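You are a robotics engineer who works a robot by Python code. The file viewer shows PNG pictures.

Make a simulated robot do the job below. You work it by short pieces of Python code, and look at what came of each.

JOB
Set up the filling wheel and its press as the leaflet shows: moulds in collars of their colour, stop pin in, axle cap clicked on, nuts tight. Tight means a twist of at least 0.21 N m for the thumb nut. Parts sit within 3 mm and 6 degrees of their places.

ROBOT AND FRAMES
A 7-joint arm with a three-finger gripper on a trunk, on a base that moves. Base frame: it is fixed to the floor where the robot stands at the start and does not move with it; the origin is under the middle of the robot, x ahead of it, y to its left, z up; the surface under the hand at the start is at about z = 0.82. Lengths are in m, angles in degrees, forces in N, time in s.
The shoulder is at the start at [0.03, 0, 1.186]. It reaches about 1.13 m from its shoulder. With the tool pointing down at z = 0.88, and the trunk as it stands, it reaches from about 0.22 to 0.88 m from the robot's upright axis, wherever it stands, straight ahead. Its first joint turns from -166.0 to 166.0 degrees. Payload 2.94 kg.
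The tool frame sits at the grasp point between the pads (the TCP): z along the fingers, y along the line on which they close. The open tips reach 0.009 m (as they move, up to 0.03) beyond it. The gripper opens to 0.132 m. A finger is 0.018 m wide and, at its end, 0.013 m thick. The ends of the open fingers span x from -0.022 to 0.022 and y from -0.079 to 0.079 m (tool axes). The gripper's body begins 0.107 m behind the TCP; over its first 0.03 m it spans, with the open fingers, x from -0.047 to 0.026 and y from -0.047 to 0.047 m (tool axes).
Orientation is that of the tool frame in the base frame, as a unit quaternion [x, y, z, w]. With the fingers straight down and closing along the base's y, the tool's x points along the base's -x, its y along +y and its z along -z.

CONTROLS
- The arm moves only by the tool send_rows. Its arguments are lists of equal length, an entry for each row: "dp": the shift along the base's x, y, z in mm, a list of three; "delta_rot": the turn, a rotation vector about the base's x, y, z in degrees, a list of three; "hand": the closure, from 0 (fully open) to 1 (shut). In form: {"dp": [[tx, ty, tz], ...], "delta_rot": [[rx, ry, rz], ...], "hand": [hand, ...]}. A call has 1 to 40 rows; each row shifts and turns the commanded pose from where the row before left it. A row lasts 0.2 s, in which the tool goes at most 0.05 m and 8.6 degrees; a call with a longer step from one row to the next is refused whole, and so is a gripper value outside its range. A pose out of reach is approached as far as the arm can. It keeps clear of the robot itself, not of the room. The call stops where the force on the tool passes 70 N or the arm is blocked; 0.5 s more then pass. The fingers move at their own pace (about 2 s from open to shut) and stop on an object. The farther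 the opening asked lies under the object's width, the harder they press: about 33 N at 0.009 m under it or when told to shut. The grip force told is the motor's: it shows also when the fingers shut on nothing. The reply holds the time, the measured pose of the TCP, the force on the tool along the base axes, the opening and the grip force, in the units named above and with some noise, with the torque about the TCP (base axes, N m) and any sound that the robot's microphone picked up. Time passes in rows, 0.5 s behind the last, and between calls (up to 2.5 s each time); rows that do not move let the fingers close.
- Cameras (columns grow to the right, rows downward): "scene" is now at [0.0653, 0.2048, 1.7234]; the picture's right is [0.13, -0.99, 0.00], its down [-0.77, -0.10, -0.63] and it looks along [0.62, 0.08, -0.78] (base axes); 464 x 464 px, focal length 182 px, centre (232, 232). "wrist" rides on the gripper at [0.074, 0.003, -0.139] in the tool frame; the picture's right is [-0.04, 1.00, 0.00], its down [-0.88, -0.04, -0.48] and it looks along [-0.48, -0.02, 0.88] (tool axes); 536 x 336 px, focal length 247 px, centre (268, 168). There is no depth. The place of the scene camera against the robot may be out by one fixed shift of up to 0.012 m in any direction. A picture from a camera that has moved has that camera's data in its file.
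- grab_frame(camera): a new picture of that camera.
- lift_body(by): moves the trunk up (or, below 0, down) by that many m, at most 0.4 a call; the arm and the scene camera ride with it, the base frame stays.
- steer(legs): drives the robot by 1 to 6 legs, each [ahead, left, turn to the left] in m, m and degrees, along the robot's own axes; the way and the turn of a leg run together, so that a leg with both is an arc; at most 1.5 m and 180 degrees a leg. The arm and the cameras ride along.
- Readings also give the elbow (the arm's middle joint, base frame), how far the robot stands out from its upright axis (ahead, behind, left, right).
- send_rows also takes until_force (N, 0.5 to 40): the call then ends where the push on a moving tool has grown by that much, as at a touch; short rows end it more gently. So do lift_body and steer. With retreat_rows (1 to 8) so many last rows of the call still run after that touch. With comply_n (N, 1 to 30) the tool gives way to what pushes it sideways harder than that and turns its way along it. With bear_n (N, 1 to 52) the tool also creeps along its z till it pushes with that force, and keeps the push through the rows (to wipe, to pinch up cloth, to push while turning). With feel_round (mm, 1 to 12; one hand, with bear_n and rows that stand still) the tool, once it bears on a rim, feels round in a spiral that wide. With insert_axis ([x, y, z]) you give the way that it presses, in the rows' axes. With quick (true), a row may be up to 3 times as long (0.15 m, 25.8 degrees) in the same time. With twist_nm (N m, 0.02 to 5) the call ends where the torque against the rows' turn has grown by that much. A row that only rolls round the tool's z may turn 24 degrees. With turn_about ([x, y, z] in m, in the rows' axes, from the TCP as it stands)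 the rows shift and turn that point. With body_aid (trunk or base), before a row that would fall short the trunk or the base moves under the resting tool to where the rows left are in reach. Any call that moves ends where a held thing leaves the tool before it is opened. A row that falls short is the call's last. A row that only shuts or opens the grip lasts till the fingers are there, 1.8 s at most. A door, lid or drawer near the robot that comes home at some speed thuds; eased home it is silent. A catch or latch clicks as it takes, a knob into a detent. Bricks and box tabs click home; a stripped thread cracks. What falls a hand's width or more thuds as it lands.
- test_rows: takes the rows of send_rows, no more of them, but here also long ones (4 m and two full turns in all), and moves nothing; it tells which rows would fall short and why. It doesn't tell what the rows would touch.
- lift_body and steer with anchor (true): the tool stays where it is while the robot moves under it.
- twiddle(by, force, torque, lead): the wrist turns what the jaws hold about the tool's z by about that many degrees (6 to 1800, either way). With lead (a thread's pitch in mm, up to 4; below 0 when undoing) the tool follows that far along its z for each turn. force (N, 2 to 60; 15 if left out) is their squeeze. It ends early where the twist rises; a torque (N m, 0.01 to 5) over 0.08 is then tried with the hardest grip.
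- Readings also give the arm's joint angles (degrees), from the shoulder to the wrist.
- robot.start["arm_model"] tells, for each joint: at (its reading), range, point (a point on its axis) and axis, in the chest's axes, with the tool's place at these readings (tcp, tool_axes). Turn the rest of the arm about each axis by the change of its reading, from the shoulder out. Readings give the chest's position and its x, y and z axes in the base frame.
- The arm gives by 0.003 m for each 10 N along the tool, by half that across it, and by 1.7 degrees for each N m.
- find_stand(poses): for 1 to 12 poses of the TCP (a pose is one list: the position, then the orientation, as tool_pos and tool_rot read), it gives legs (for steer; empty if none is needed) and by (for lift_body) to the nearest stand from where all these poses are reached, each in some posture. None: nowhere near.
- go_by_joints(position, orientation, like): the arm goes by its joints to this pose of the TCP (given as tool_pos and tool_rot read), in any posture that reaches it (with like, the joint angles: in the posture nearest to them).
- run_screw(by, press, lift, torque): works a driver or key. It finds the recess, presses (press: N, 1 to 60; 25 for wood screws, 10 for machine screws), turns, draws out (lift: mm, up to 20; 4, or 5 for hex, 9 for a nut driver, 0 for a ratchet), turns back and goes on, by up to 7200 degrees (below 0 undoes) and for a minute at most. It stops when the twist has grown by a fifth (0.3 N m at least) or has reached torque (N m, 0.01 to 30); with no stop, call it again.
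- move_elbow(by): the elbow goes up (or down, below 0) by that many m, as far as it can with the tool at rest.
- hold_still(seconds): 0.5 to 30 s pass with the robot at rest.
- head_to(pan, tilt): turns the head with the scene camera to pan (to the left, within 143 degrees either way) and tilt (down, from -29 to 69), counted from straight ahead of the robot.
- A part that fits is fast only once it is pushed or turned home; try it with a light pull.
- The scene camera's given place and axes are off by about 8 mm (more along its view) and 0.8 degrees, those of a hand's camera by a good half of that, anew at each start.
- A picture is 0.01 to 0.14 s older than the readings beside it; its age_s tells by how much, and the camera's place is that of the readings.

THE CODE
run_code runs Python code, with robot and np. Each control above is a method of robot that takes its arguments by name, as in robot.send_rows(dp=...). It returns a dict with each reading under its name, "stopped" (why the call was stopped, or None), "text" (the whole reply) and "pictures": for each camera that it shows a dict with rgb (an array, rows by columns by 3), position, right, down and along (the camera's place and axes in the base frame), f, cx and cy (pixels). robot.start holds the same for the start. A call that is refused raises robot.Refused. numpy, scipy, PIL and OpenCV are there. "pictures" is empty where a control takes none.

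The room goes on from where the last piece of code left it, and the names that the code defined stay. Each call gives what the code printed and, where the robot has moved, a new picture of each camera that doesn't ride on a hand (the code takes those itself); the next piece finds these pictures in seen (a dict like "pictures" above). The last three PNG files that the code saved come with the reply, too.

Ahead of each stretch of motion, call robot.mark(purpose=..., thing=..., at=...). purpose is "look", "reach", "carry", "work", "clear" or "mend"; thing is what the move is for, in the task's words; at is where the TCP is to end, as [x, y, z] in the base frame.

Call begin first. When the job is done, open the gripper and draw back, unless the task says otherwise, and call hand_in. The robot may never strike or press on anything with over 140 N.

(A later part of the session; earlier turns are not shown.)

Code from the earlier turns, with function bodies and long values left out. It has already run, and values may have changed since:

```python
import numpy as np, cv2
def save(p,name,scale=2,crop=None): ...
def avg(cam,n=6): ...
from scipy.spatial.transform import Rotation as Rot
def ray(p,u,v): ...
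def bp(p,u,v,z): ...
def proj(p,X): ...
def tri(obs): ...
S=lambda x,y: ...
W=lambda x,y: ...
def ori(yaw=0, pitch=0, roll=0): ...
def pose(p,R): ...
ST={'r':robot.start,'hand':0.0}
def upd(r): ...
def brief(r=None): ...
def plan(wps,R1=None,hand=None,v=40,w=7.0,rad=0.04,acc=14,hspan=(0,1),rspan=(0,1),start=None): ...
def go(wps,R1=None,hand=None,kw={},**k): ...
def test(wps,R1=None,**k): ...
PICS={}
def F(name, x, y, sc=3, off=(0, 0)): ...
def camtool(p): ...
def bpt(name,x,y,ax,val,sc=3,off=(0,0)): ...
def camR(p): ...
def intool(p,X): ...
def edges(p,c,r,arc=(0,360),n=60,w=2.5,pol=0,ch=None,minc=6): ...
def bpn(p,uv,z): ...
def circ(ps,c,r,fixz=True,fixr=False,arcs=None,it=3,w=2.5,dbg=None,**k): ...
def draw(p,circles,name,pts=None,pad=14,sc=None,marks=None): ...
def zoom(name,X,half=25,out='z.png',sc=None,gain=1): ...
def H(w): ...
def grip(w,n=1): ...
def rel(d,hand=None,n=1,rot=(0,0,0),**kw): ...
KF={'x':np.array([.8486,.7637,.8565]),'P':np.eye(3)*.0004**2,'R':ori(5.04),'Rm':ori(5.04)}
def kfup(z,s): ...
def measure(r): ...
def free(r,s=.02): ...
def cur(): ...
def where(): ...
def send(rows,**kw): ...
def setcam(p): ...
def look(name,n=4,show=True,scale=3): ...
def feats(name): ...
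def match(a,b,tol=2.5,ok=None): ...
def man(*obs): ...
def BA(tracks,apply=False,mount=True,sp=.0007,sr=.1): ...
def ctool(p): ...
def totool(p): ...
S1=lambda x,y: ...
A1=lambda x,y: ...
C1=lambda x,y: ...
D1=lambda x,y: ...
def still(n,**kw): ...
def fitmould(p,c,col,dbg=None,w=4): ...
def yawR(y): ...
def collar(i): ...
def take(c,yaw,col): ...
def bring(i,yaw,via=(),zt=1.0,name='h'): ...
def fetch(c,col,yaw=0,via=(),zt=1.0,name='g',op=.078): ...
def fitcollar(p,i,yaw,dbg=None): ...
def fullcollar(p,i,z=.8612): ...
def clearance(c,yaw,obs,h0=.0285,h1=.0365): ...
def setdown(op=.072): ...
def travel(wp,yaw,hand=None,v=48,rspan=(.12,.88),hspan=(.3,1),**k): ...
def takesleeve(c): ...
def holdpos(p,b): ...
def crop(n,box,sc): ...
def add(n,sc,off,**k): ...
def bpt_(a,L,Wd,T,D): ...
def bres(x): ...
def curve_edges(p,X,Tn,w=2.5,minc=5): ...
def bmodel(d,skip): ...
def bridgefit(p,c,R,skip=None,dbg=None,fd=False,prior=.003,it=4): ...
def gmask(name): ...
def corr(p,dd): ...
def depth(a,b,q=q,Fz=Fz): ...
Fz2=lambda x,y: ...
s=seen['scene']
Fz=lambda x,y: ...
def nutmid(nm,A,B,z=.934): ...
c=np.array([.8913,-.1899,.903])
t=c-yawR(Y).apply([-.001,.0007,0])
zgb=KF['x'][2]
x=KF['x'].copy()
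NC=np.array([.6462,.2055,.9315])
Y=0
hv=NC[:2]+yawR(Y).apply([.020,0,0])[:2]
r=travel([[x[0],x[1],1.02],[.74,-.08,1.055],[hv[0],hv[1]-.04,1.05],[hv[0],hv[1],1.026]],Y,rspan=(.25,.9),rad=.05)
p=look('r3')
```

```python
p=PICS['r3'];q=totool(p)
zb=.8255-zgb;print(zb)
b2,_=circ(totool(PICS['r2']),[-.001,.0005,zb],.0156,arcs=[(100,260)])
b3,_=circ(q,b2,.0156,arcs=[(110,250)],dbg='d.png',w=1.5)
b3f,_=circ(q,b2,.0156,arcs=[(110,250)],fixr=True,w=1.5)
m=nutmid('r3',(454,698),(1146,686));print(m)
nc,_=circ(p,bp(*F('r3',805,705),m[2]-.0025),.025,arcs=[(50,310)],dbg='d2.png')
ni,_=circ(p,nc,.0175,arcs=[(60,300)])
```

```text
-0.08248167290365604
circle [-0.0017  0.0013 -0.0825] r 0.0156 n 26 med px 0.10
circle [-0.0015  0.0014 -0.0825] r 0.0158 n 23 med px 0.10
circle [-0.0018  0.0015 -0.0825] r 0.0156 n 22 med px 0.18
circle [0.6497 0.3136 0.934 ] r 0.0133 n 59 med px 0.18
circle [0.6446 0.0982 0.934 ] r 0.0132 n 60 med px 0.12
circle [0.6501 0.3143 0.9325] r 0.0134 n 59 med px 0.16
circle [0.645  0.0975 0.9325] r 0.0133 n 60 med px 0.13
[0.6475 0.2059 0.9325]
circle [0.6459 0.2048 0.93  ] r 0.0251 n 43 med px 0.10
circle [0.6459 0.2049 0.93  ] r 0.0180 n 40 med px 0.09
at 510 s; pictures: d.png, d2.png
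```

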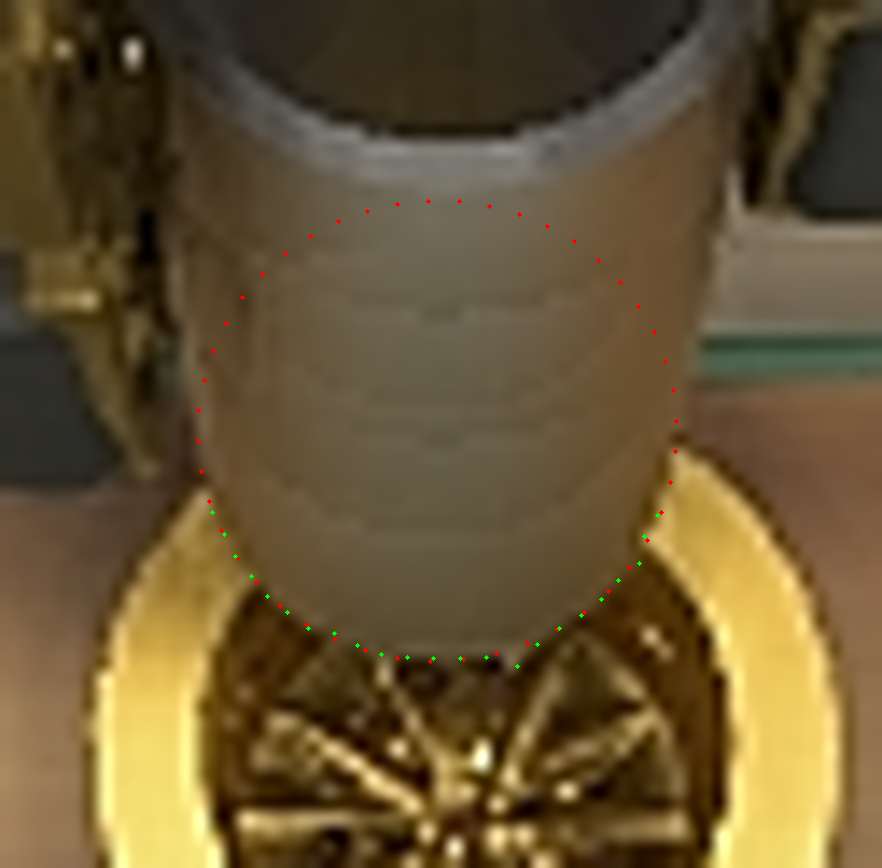

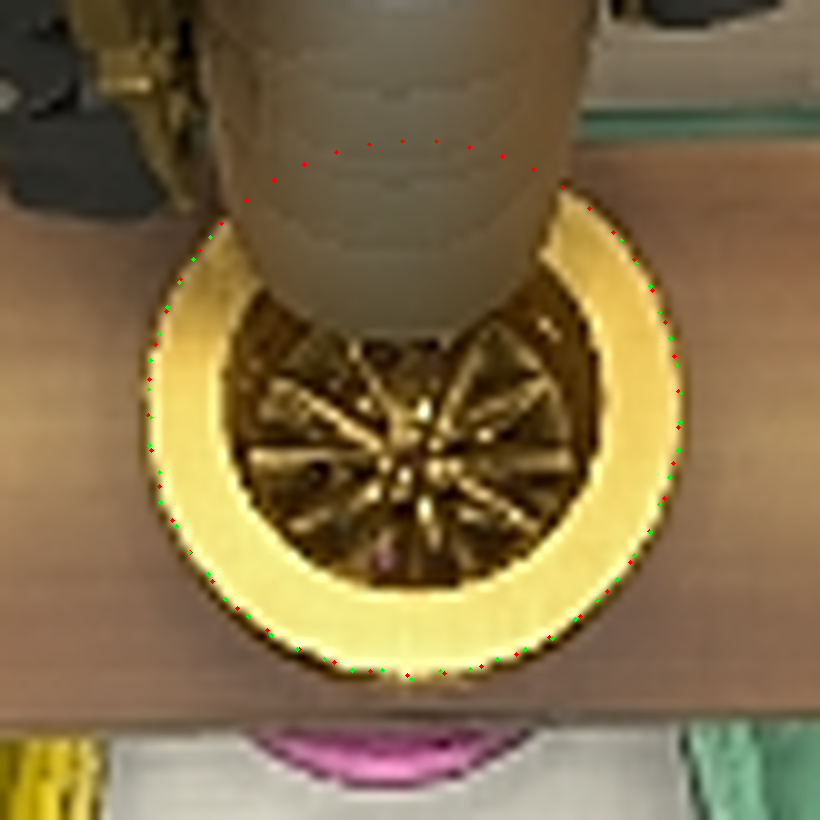

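```python
nb=np.array([-.0016,.0014,zb])
Hc=np.array([.6457,.2049,.9305])
t=Hc-(holdpos(p,nb)-p['t']);print(t)
r=go([[t[0],t[1],t[2]+.009],[t[0],t[1],t[2]+.004]],v=8,rad=.006)
r=go([[t[0],t[1],t[2]-.027]],v=3,kw=dict(until_force=5))
p2=look('r4')
```

```text
[0.6475 0.2035 1.013 ]
t 511.3 pos [0.6477, 0.2036, 1.0162] ypr [-0.    0.11 -0.11] F [1.6, -0.9, 0.3] M [-0.02, -0.02, 0.0] open 0.031 gf 31.3 stop None
   | joints allow a turn about the tool's z of: [140.0, -200.0]
est [0.6474 0.2039 1.0167] sd [0.4 0.4 0.4] [-0.03  0.04 -0.13]
t 514.2 pos [0.6491, 0.2034, 0.9897] ypr [-0.    0.11 -0.11] F [-0.5, 0.3, -1.1] M [-0.02, 0.03, 0.04] open 0.031 gf 30.9 stop stopped in row 11: the force on the tool changed by as much as was asked; the commanded pose now lies on the row's line, as far along as the tool got
   | joints allow a turn about the tool's z of: [140.0, -200.0]
   | stopped in row 11: the force on the tool changed by as much as was asked; the commanded pose now lies on the row's line, as far along as the tool got
est [0.6481 0.2037 0.9906] sd [0.4 0.4 0.6] [ 0.02  0.08 -0.11]
at 514 s; pictures: scene, r4.png
```

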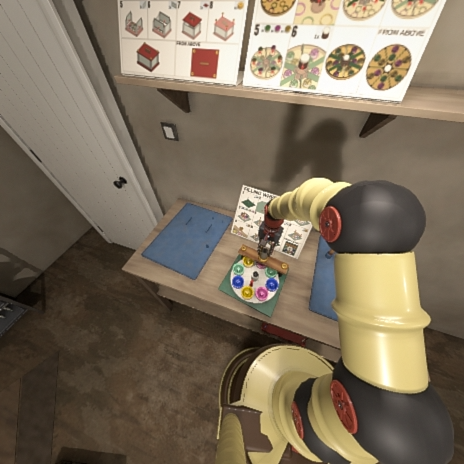

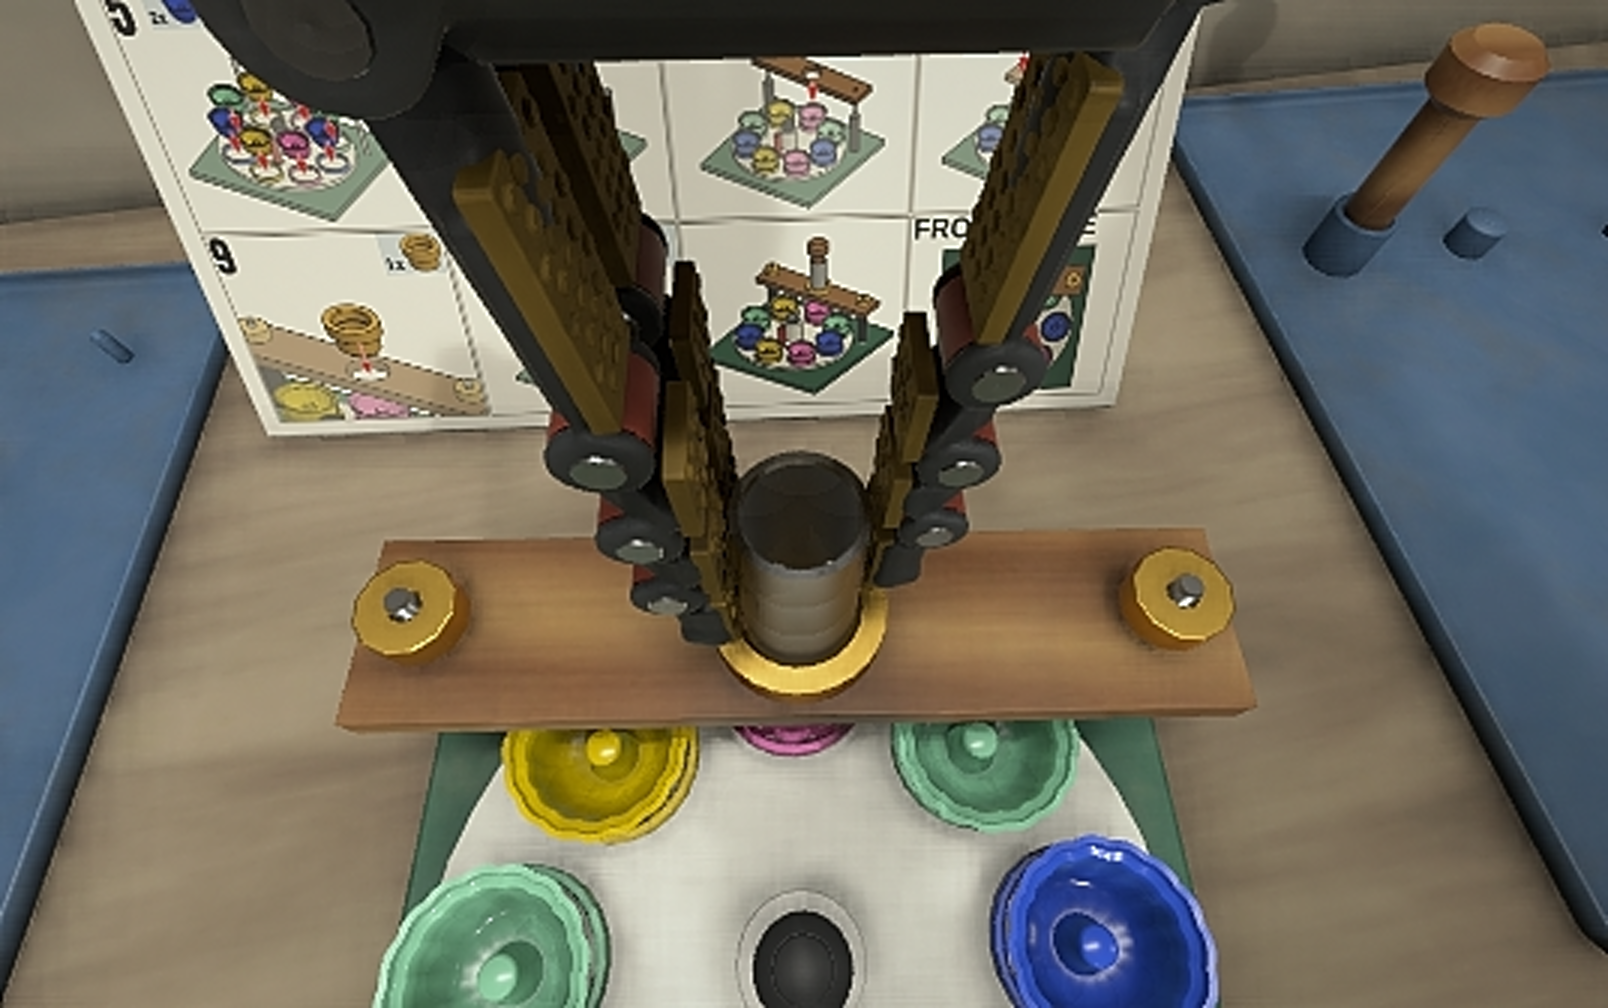

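```python
for z in(.8295,.8315,.8335):
    cf,rf=circ(PICS['z1'],[.9702,-.289,z],.0162,arcs=[(-50,50)],fixr=True,w=3,pol=-1)
zoom('r4',(1450,140),48,'z.png',gain=1.3)
zoom('z0',(380,690),48,'z2.png',gain=1.3)
ck,rk=circ([PICS['r1'],PICS['r2'],PICS['z0']],[.8848,-.1103,.945],.0137,fixz=False,w=4,it=5)
for k in('r1','r2'): circ(PICS[k],ck,rk)
```

```text
circle [ 0.9698 -0.2888  0.8295] r 0.0162 n 16 med px 0.15
circle [ 0.9689 -0.2887  0.8315] r 0.0162 n 16 med px 0.10
circle [ 0.968  -0.2887  0.8335] r 0.0162 n 16 med px 0.09
z.png sc 9 off (435, 0)
z2.png sc 9 off (78, 182)
circle [ 0.8846 -0.1106  0.9464] r 0.0136 n 145 med px 0.19
circle [ 0.8846 -0.1105  0.9464] r 0.0136 n 56 med px 0.08
circle [ 0.8848 -0.1108  0.9464] r 0.0135 n 46 med px 0.09
at 514 s; pictures: z.png, z2.png
```

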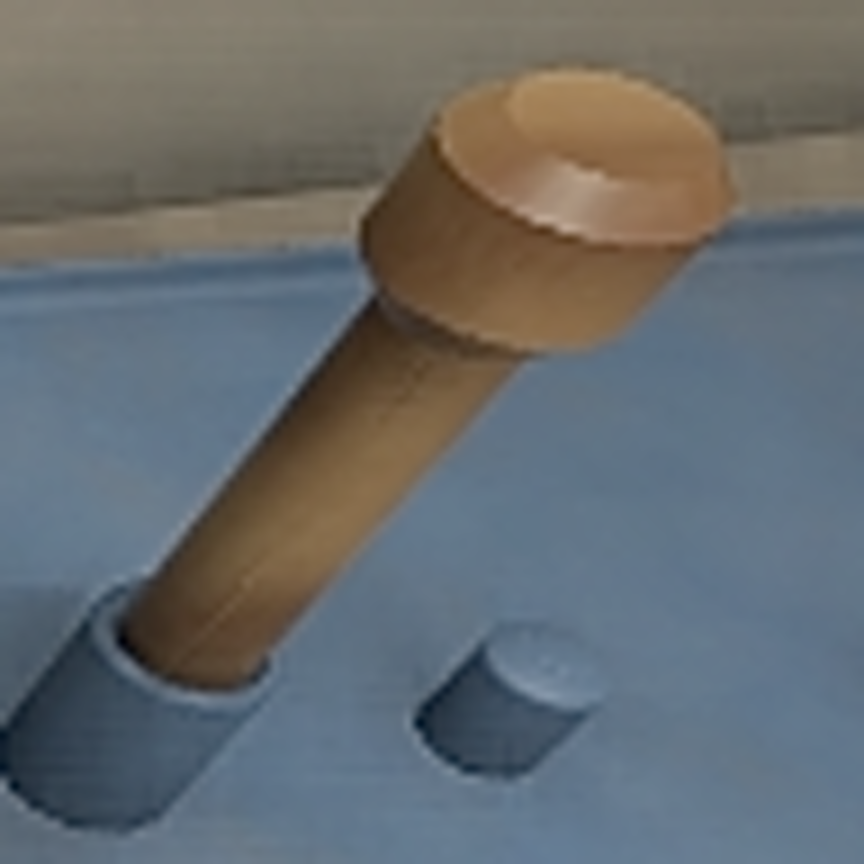

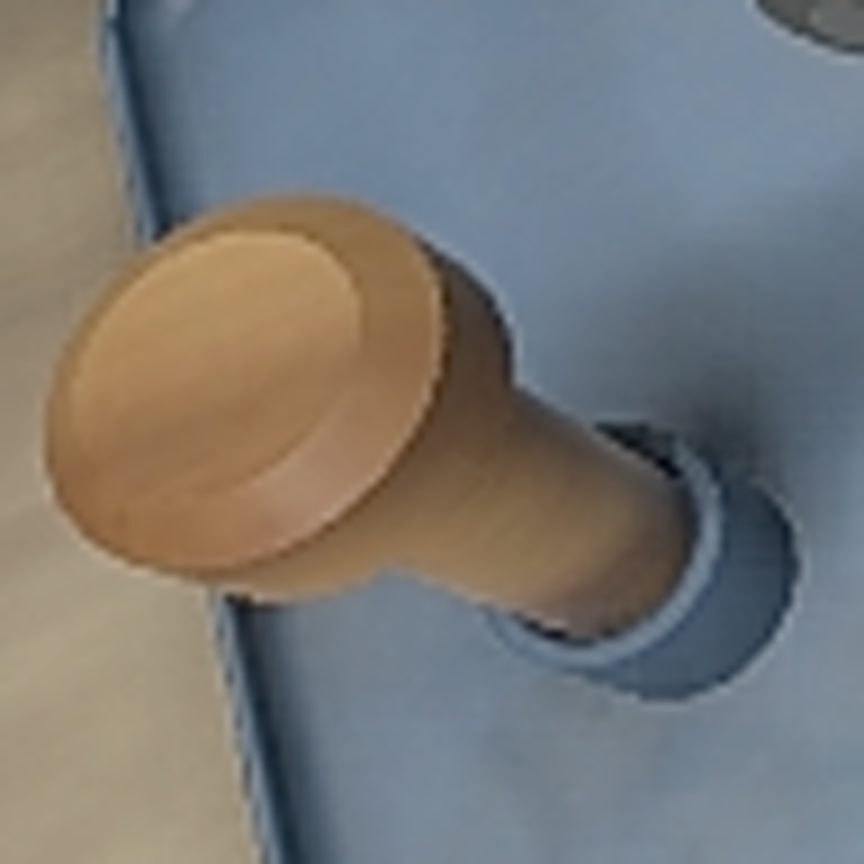

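```python
x=KF['x'].copy()
robot.mark(purpose='clear',thing='barrel',at=[x[0],x[1],1.04])
r=grip(.050)
p=look('r5',show=False)
robot.mark(purpose='reach',thing='plunger',at=[.8856,-.1113,.952])
Y=0
r=travel([[x[0],x[1],1.05],[.78,-.07,1.04],[.8856,-.1113,1.02],[.8856,-.1113,.984]],Y,hand=H(.052),hspan=(.3,1),rad=.04)
p=look('q1')
c,r_=circ(p,[.8846,-.1106,.9464],.0136,w=4,dbg='d.png');print(intool(p,c))
c2,r2=circ(p,[c[0],c[1],.9415],.019,w=3)
```

```text
t 515.5 pos [0.6473, 0.2046, 0.9912] ypr [ 0.    0.   -0.23] F [-0.5, -0.6, -0.3] M [0.03, 0.02, 0.01] open 0.0501 gf 0.0 stop None
   | mean force: [-0.15, 0.16, -0.43]
   | joints allow a turn about the tool's z of: [140.0, -200.0]
est [0.6478 0.204  0.9908] sd [0.4 0.4 0.5] [-0.    0.05 -0.24]
t 519.3 pos [0.8861, -0.1112, 0.9851] ypr [0. 0. 0.] F [-1.2, 0.9, -0.6] M [0.0, -0.01, -0.03] open 0.0521 gf 0.0 stop None
   | joints allow a turn about the tool's z of: [170.0, -170.0]
est [ 0.886  -0.1112  0.9849] sd [0.5 0.5 0.5] [ 0.01 -0.   -0.01]
circle [ 0.884  -0.1086  0.9464] r 0.0137 n 47 med px 0.11
[0.002  0.0026 0.0385]
circle [ 0.8839 -0.1086  0.9415] r 0.0195 n 58 med px 0.11
at 519 s; pictures: scene, q1.png, d.png
```

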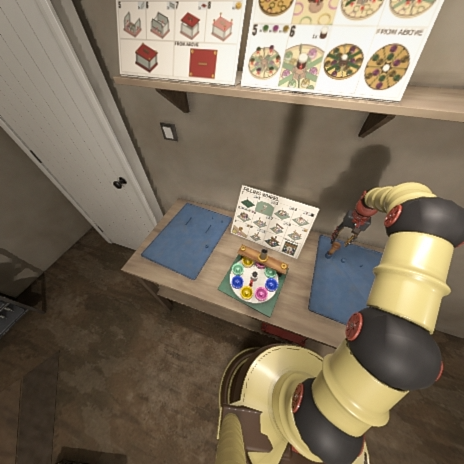

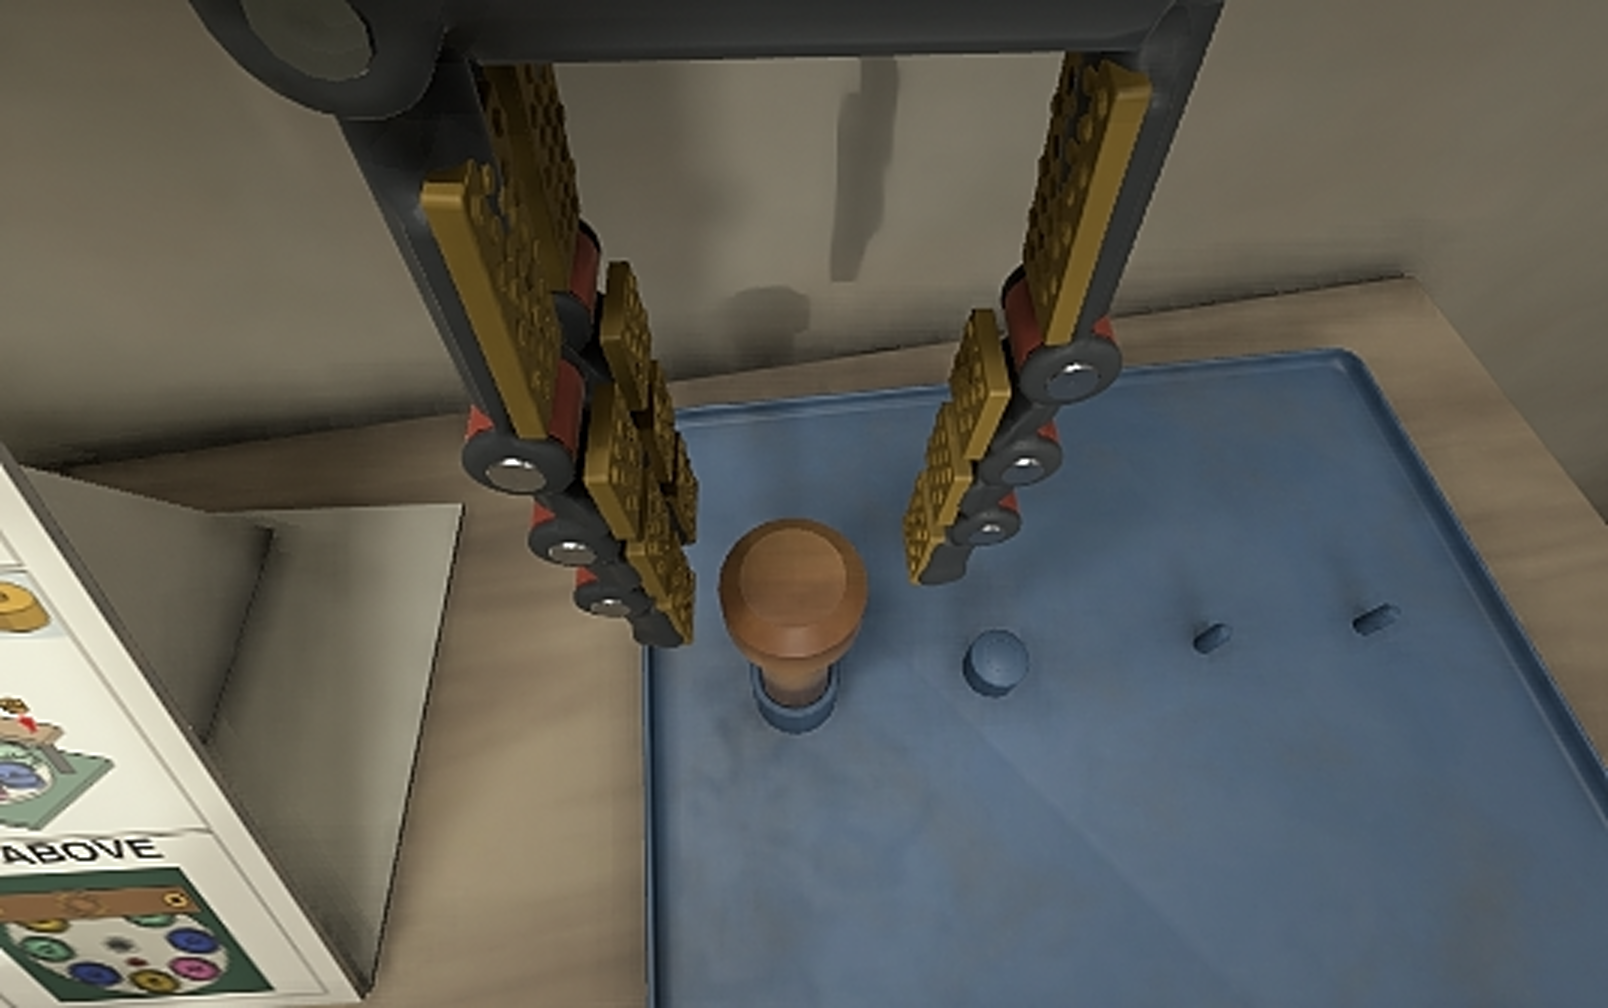

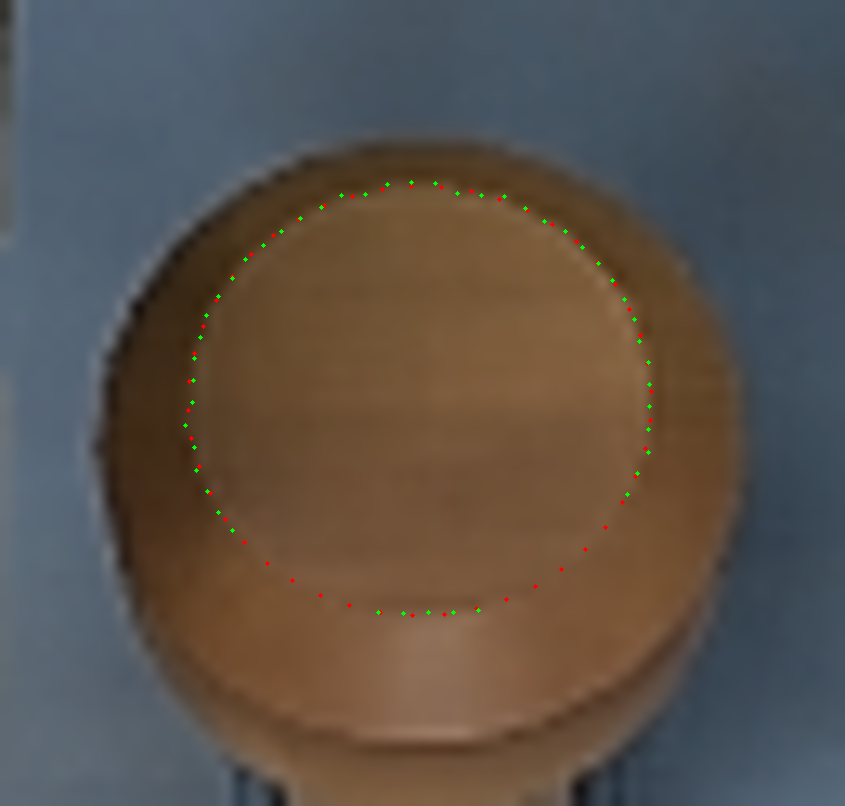

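```python
hb,hr=circ(p,[.884,-.1086,.8255],.0175,arcs=[(110,250)],w=3)
t=np.array([.884,-.1086,0])-np.array([-.0012,.0007,0])
r=go([[t[0],t[1],.978],[t[0],t[1],.952]],v=10,rad=.004,kw=dict(until_force=4))
assert not r['stopped']
r=grip(.027)
p=look('q2');zgp=KF['x'][2]
cn,rn=circ(totool(p),[-.001,.0007,.9415-zgp],.0195,w=1.8)
```

```text
circle [ 0.885  -0.1083  0.8255] r 0.0162 n 23 med px 0.09
t 521.0 pos [0.8872, -0.1091, 0.9526] ypr [0. 0. 0.] F [-0.1, -0.4, -0.2] M [-0.04, 0.02, -0.01] open 0.0521 gf 0.1 stop None
   | joints allow a turn about the tool's z of: [170.0, -170.0]
est [ 0.8857 -0.1091  0.9523] sd [0.4 0.4 0.4] [0.01 0.03 0.02]
t 522.0 pos [0.884, -0.1096, 0.9516] ypr [0. 0. 0.] F [0.3, 0.4, 0.3] M [0.0, 0.02, 0.02] open 0.0394 gf 32.7 stop None
   | mean force: [0.07, -0.03, 0.19]
   | joints allow a turn about the tool's z of: [170.0, -170.0]
est [ 0.8851 -0.1092  0.9524] sd [0.4 0.4 0.4] [ 0.02  0.03 -0.02]
circle [-0.0017  0.0007 -0.0109] r 0.0195 n 57 med px 0.14
at 522 s; pictures: scene, q2.png
```

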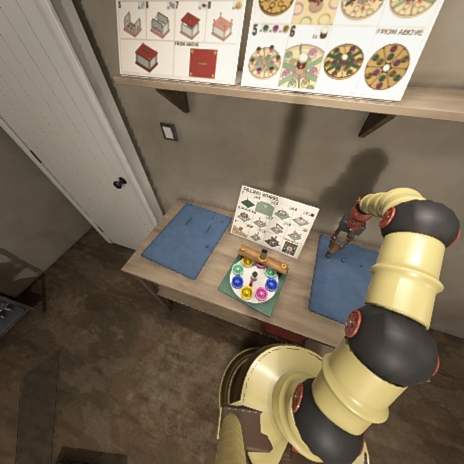

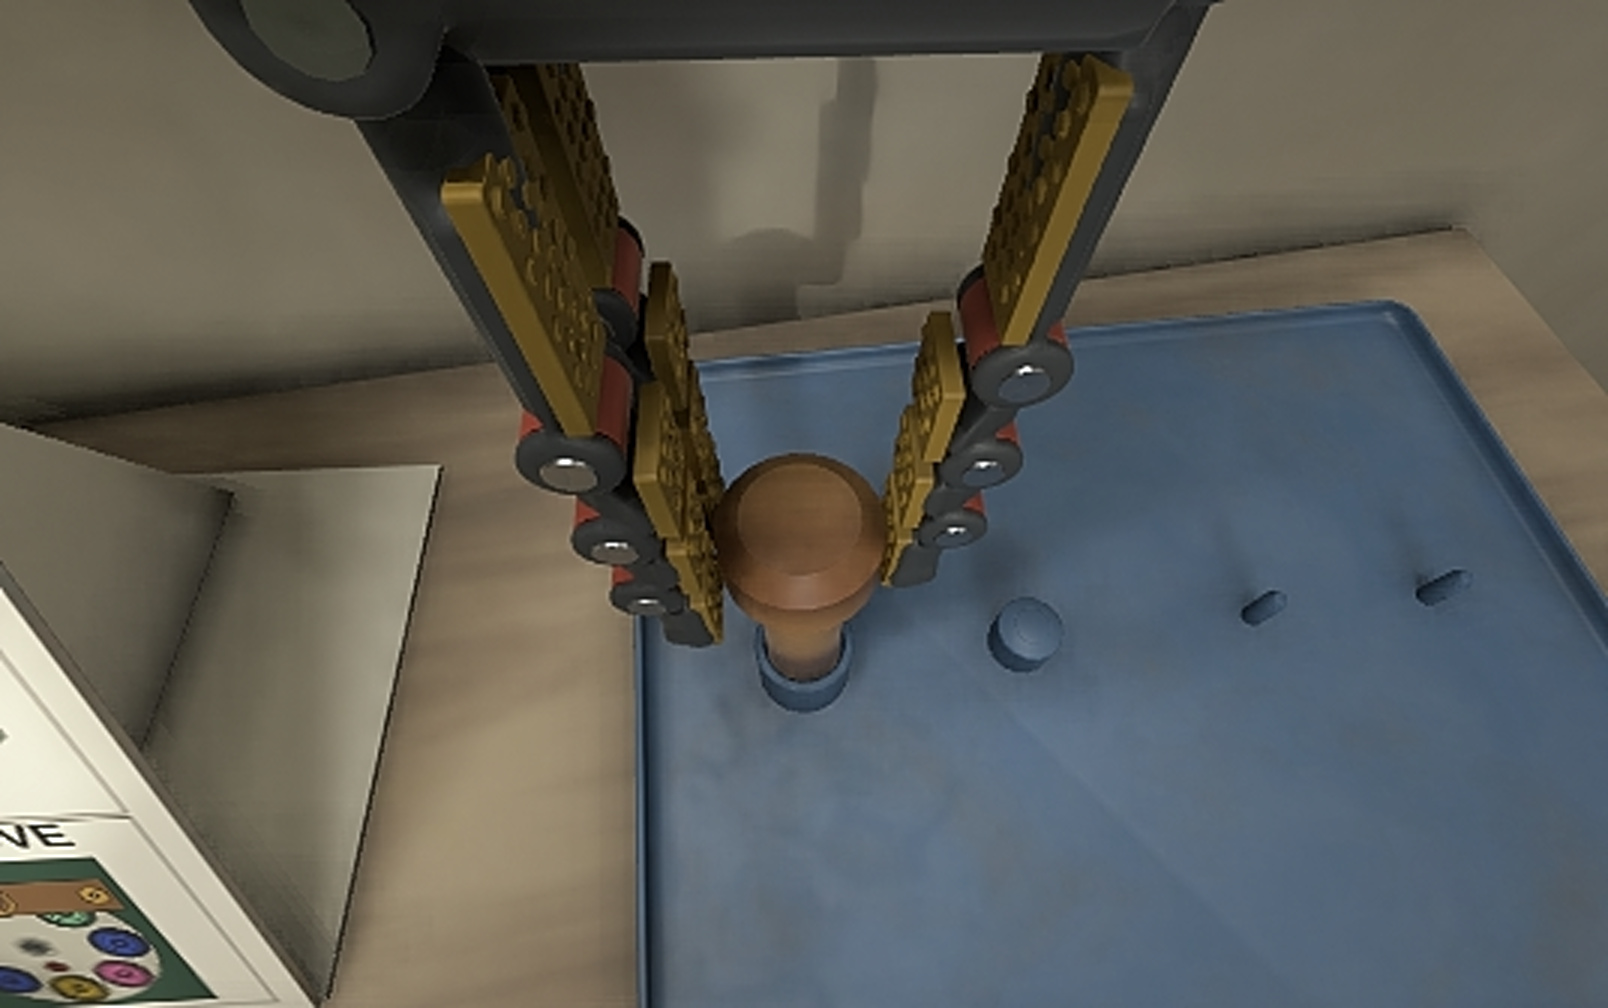

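```python
s2=seen['scene']
X,e=tri([(s,192,104),(s2,114,82)]);print(X,e,'wall dist',1.034-(X[0]*np.cos(np.radians(8))+X[1]*np.sin(np.radians(8))))
print(ST['r']['elbow'])
```

```text
[0.6687 0.8704 1.5624] [array([0.2, 1.8]), array([-0.3, -1.4])] wall dist 0.25071226129396684
[0.5285, -0.0922, 1.4437]
at 522 s; pictures: none, as the robot has not moved
```

```python
x=KF['x'].copy()
robot.mark(purpose='carry',thing='plunger',at=[.647,.204,1.035])
hv=np.array([.6475+.022,.2042])
r=travel([[x[0],x[1],1.04],[.74,-.02,1.13],[hv[0],hv[1]-.05,1.145],[hv[0],hv[1],1.126]],0,rad=.04)
p=look('q3')
```

```text
t 526.0 pos [0.6683, 0.204, 1.1243] ypr [0. 0. 0.] F [0.1, -0.4, -0.3] M [0.04, -0.02, 0.01] open 0.0394 gf 32.9 stop None
   | joints allow a turn about the tool's z of: [140.0, -200.0]
est [0.6688 0.2046 1.1248] sd [0.5 0.5 0.5] [-0.03  0.07  0.01]
at 526 s; pictures: scene, q3.png
```

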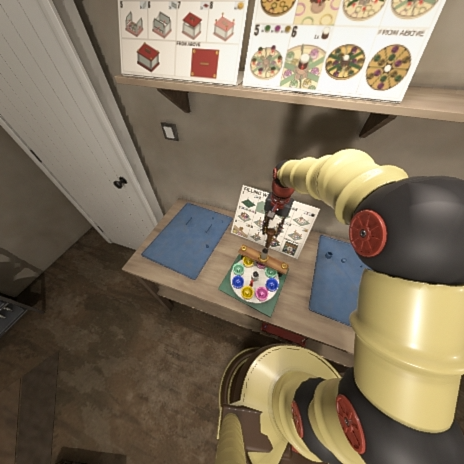

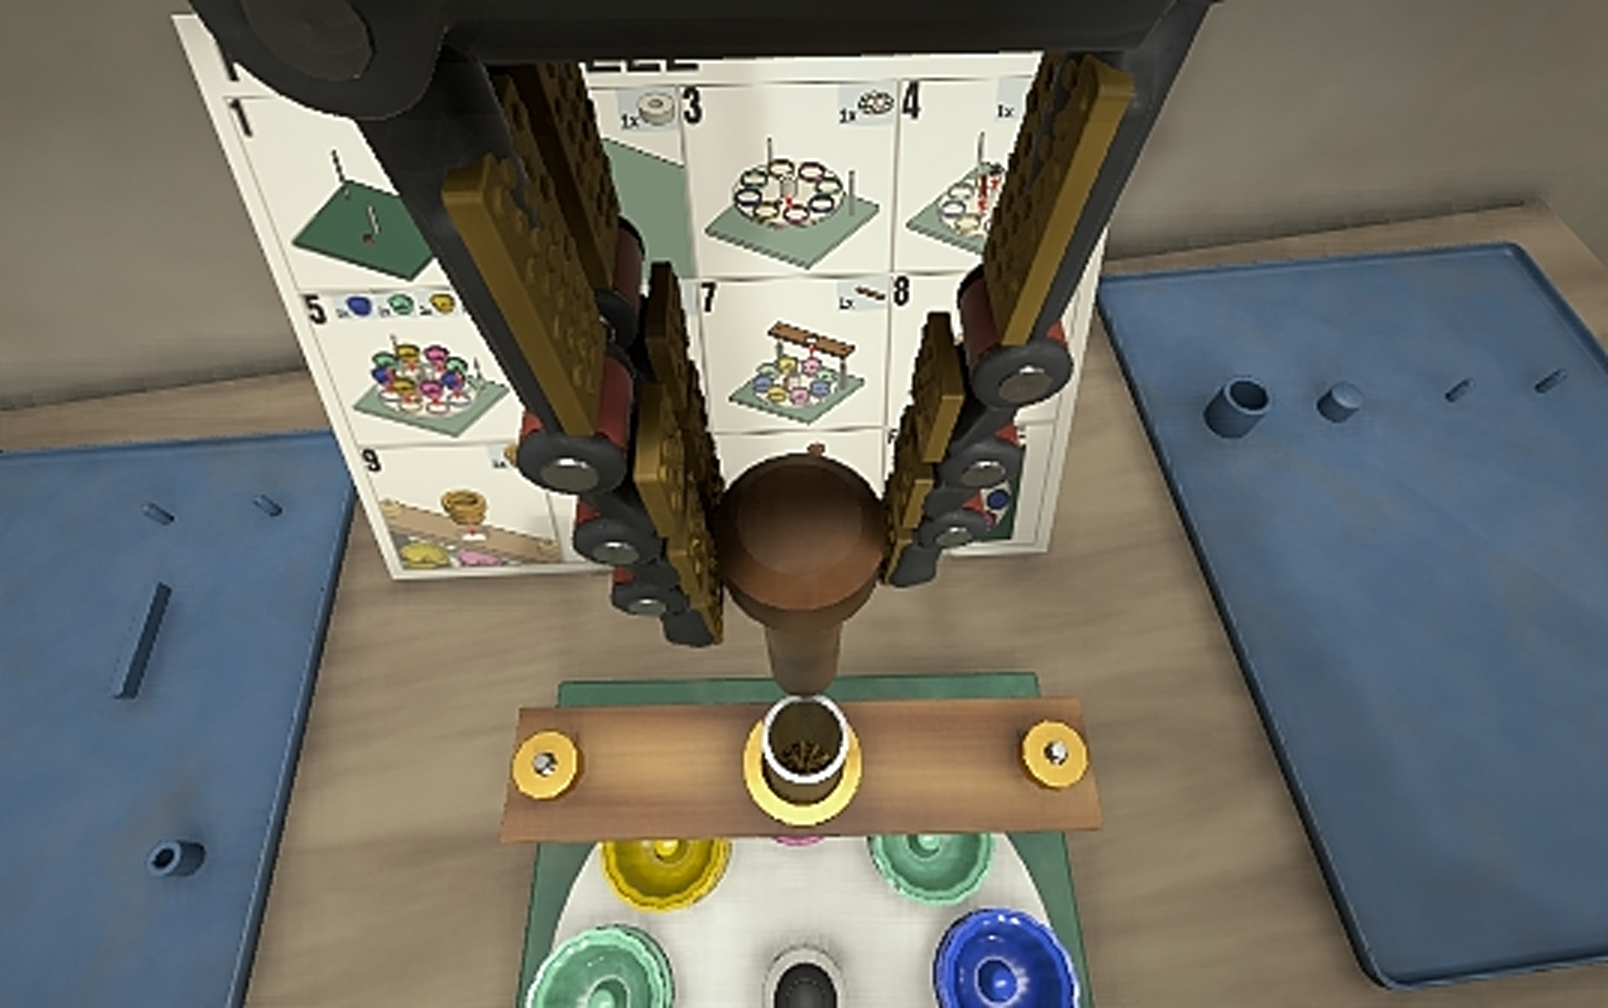

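```python
p=PICS['q3'];q=totool(p)
zb=.8255-zgp;print(zb)
zoom('q3',(804,715),30,'z.png',gain=1.4)
b0=bp(q,*F('q3',804,663)[1:],zb)
b3,rr=circ(q,b0,.0115,arcs=[(100,160),(200,260)],dbg='d.png',w=2.5)
bc,br=circ(p,bp(*F('q3',805,738),.9856),.0158,arcs=[(30,330)],pol=-1,w=2)
bi,bri=circ(p,bc,.0132,pol=1,w=2,dbg='d2.png')
fc,fr=circ(p,[.646,.205,.9315],.025,arcs=[(60,300)],w=3)
```

```text
-0.12686030867717968
z.png sc 15 off (238, 208)
circle [ 0.0004 -0.0004 -0.1269] r 0.0119 n 19 med px 0.16
circle [0.6462 0.2048 0.9856] r 0.0159 n 49 med px 0.09
circle [0.6463 0.2048 0.9856] r 0.0134 n 60 med px 0.10
circle [0.6466 0.2059 0.9315] r 0.0251 n 40 med px 0.09
at 526 s; pictures: z.png, d.png, d2.png
```

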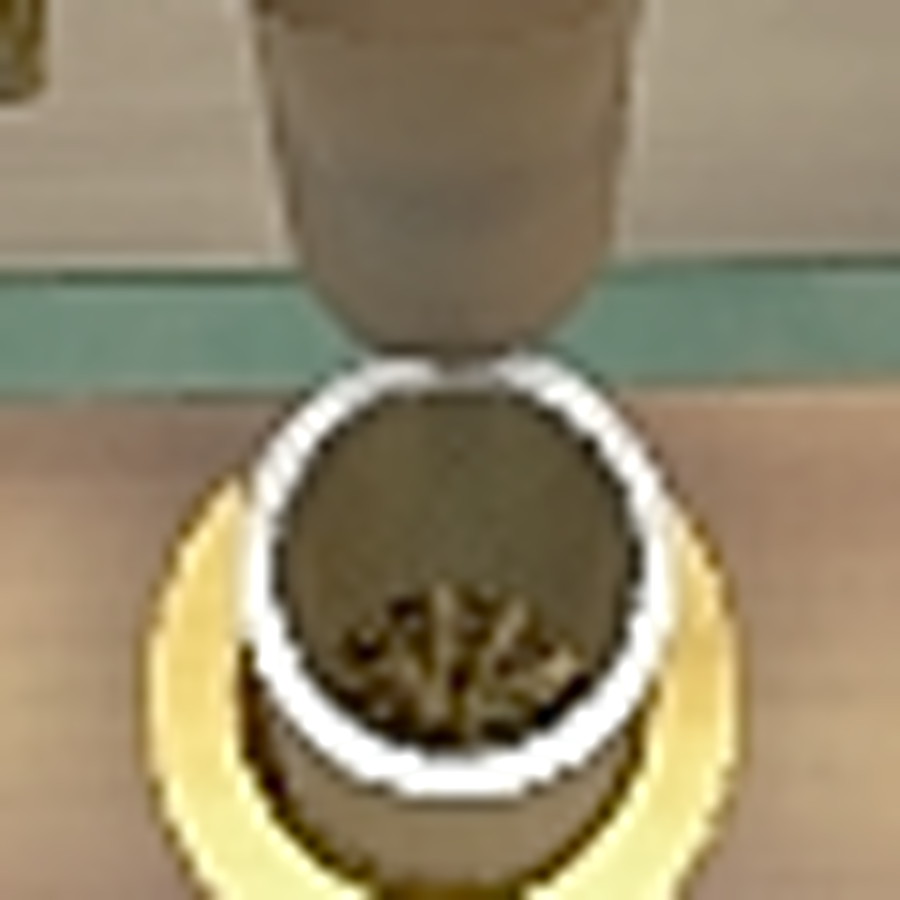

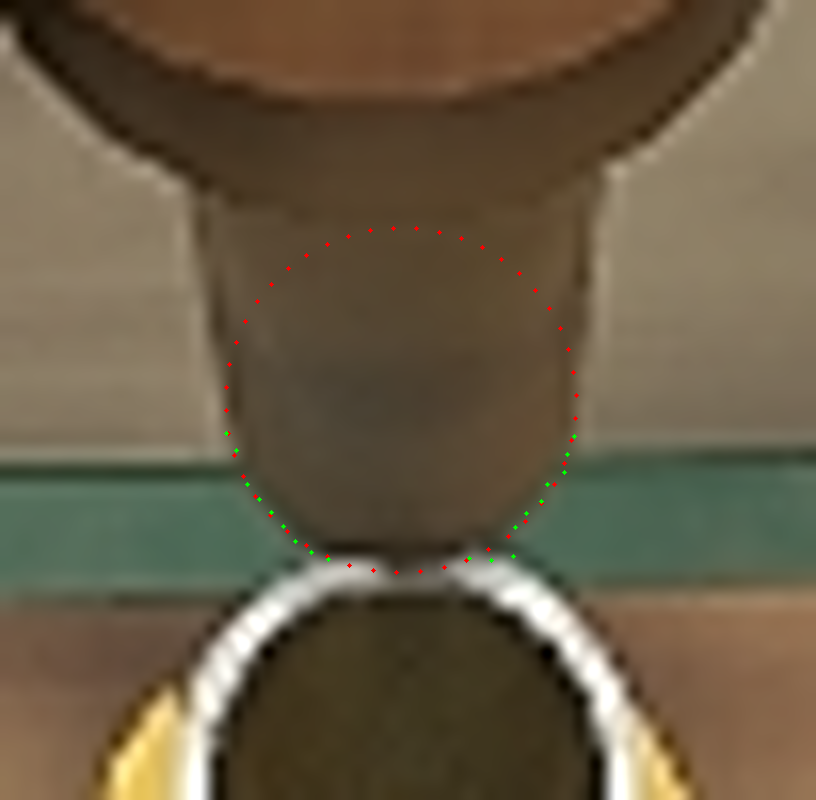

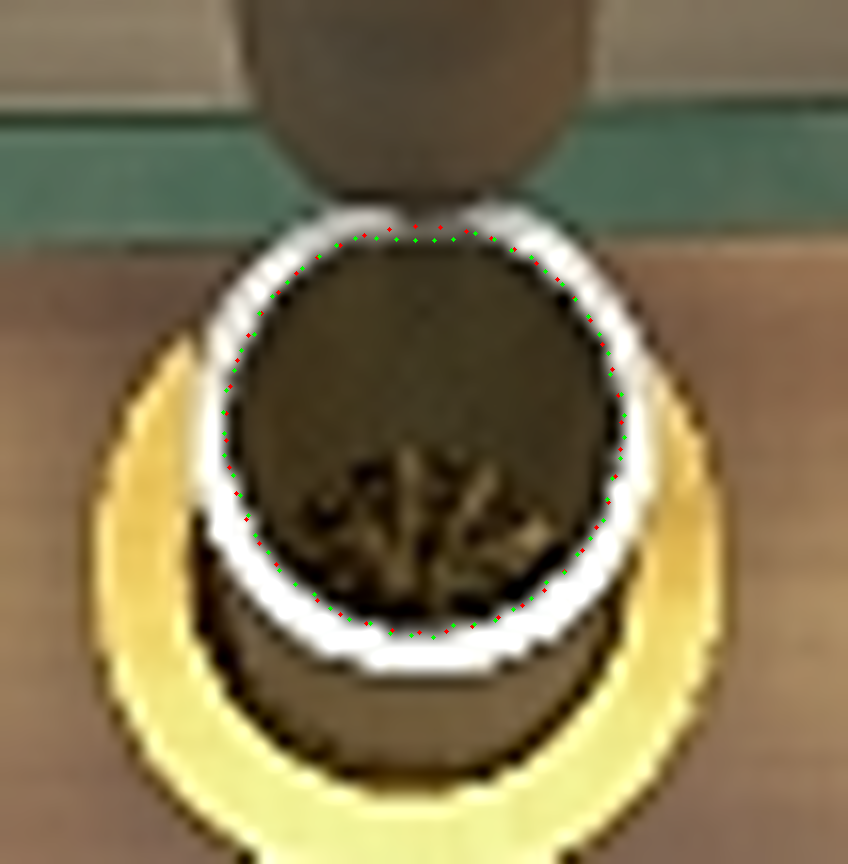

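```python
nb=np.array([0.0,-.0004,zb])
dR=Rot.from_rotvec(np.radians([.75,.7,0]))
offv=dR.apply(holdpos(p,nb)-p['t'])
Hc=np.array([.6462,.2048,.9856])
t=Hc-offv;print(t)
p0,R0=cur()
r=go([[t[0],t[1],t[2]+.009],[t[0],t[1],t[2]+.004]],dR*R0,v=8,rad=.006)
r=go([[t[0],t[1],t[2]-.012]],v=3,kw=dict(until_force=4))
if not r['stopped']:
    r=go([[t[0],t[1],t[2]-.083]],v=5,kw=dict(until_force=5))
p2=look('q4')
```

```text
[0.6479 0.2035 1.1124]
t 527.2 pos [0.6487, 0.2035, 1.115] ypr [0.   0.69 0.8 ] F [1.1, 0.5, -0.6] M [0.0, 0.0, 0.0] open 0.0394 gf 33.3 stop None
   | joints allow a turn about the tool's z of: [140.0, -200.0]
est [0.6481 0.2037 1.1158] sd [0.4 0.4 0.4] [-0.    0.63  0.77]
t 528.8 pos [0.6485, 0.2027, 1.1005] ypr [0.12 0.69 0.69] F [0.2, -0.6, -0.1] M [0.01, 0.02, 0.01] open 0.0394 gf 33.0 stop None
   | joints allow a turn about the tool's z of: [140.0, -200.0]
est [0.648  0.2033 1.1007] sd [0.4 0.4 0.4] [0.07 0.68 0.68]
t 532.5 pos [0.6492, 0.2028, 1.0343] ypr [0.   0.57 0.92] F [-0.4, -0.4, 0.1] M [0.03, -0.01, -0.01] open 0.0394 gf 33.0 stop stopped in row 15: the force on the tool changed by as much as was asked; the commanded pose now lies on the row's line, as far along as the tool got
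   | joints allow a turn about the tool's z of: [140.0, -200.0]
   | stopped in row 15: the force on the tool changed by as much as was asked; the commanded pose now lies on the row's line, as far along as the tool got
est [0.6482 0.2032 1.0347] sd [0.5 0.5 0.6] [0.01 0.54 0.84]
at 533 s; pictures: scene, q4.png
```

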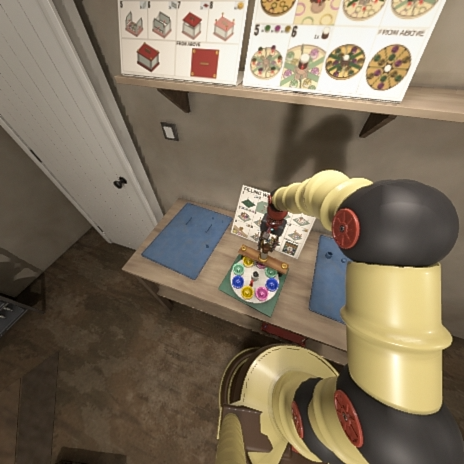

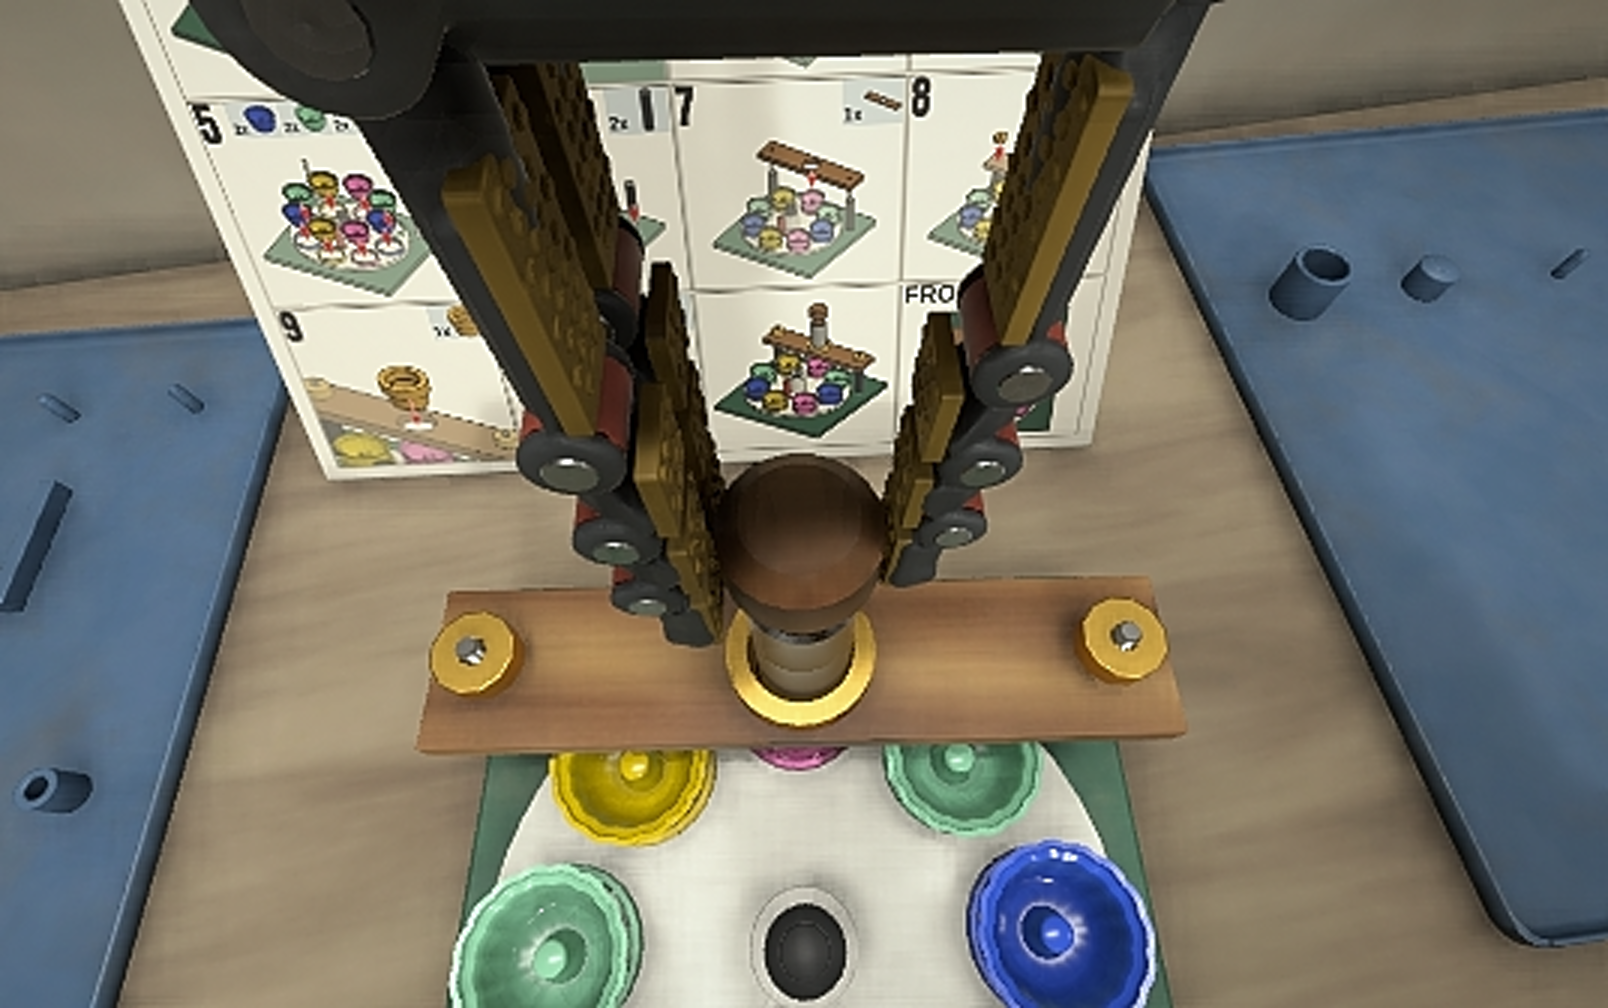

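```python
x=KF['x'].copy()
robot.mark(purpose='clear',thing='plunger',at=[.51,.205,1.10])
r=grip(.065)
r=travel([[x[0],x[1],1.10],[.51,.205,1.10]],0,hand=0.,hspan=(.3,1),rad=.03)
p=look('fin',n=8)
```

```text
t 533.8 pos [0.6483, 0.203, 1.0345] ypr [0.12 0.57 0.69] F [-0.3, 0.3, -1.3] M [0.02, -0.03, 0.0] open 0.0646 gf 0.0 stop None
   | mean force: [0.05, 0.18, 0.44]
   | joints allow a turn about the tool's z of: [140.0, -200.0]
est [0.6482 0.2031 1.0345] sd [0.4 0.4 0.5] [0.11 0.54 0.72]
t 535.8 pos [0.5101, 0.2051, 1.0997] ypr [0. 0. 0.] F [-0.3, 1.2, -0.7] M [0.04, 0.03, 0.01] open 0.1315 gf 0.1 stop None
   | joints allow a turn about the tool's z of: [130.0, -210.0]
est [0.5099 0.205  1.1   ] sd [0.5 0.5 0.5] [-0.01 -0.05 -0.01]
at 536 s; pictures: scene, fin.png
```

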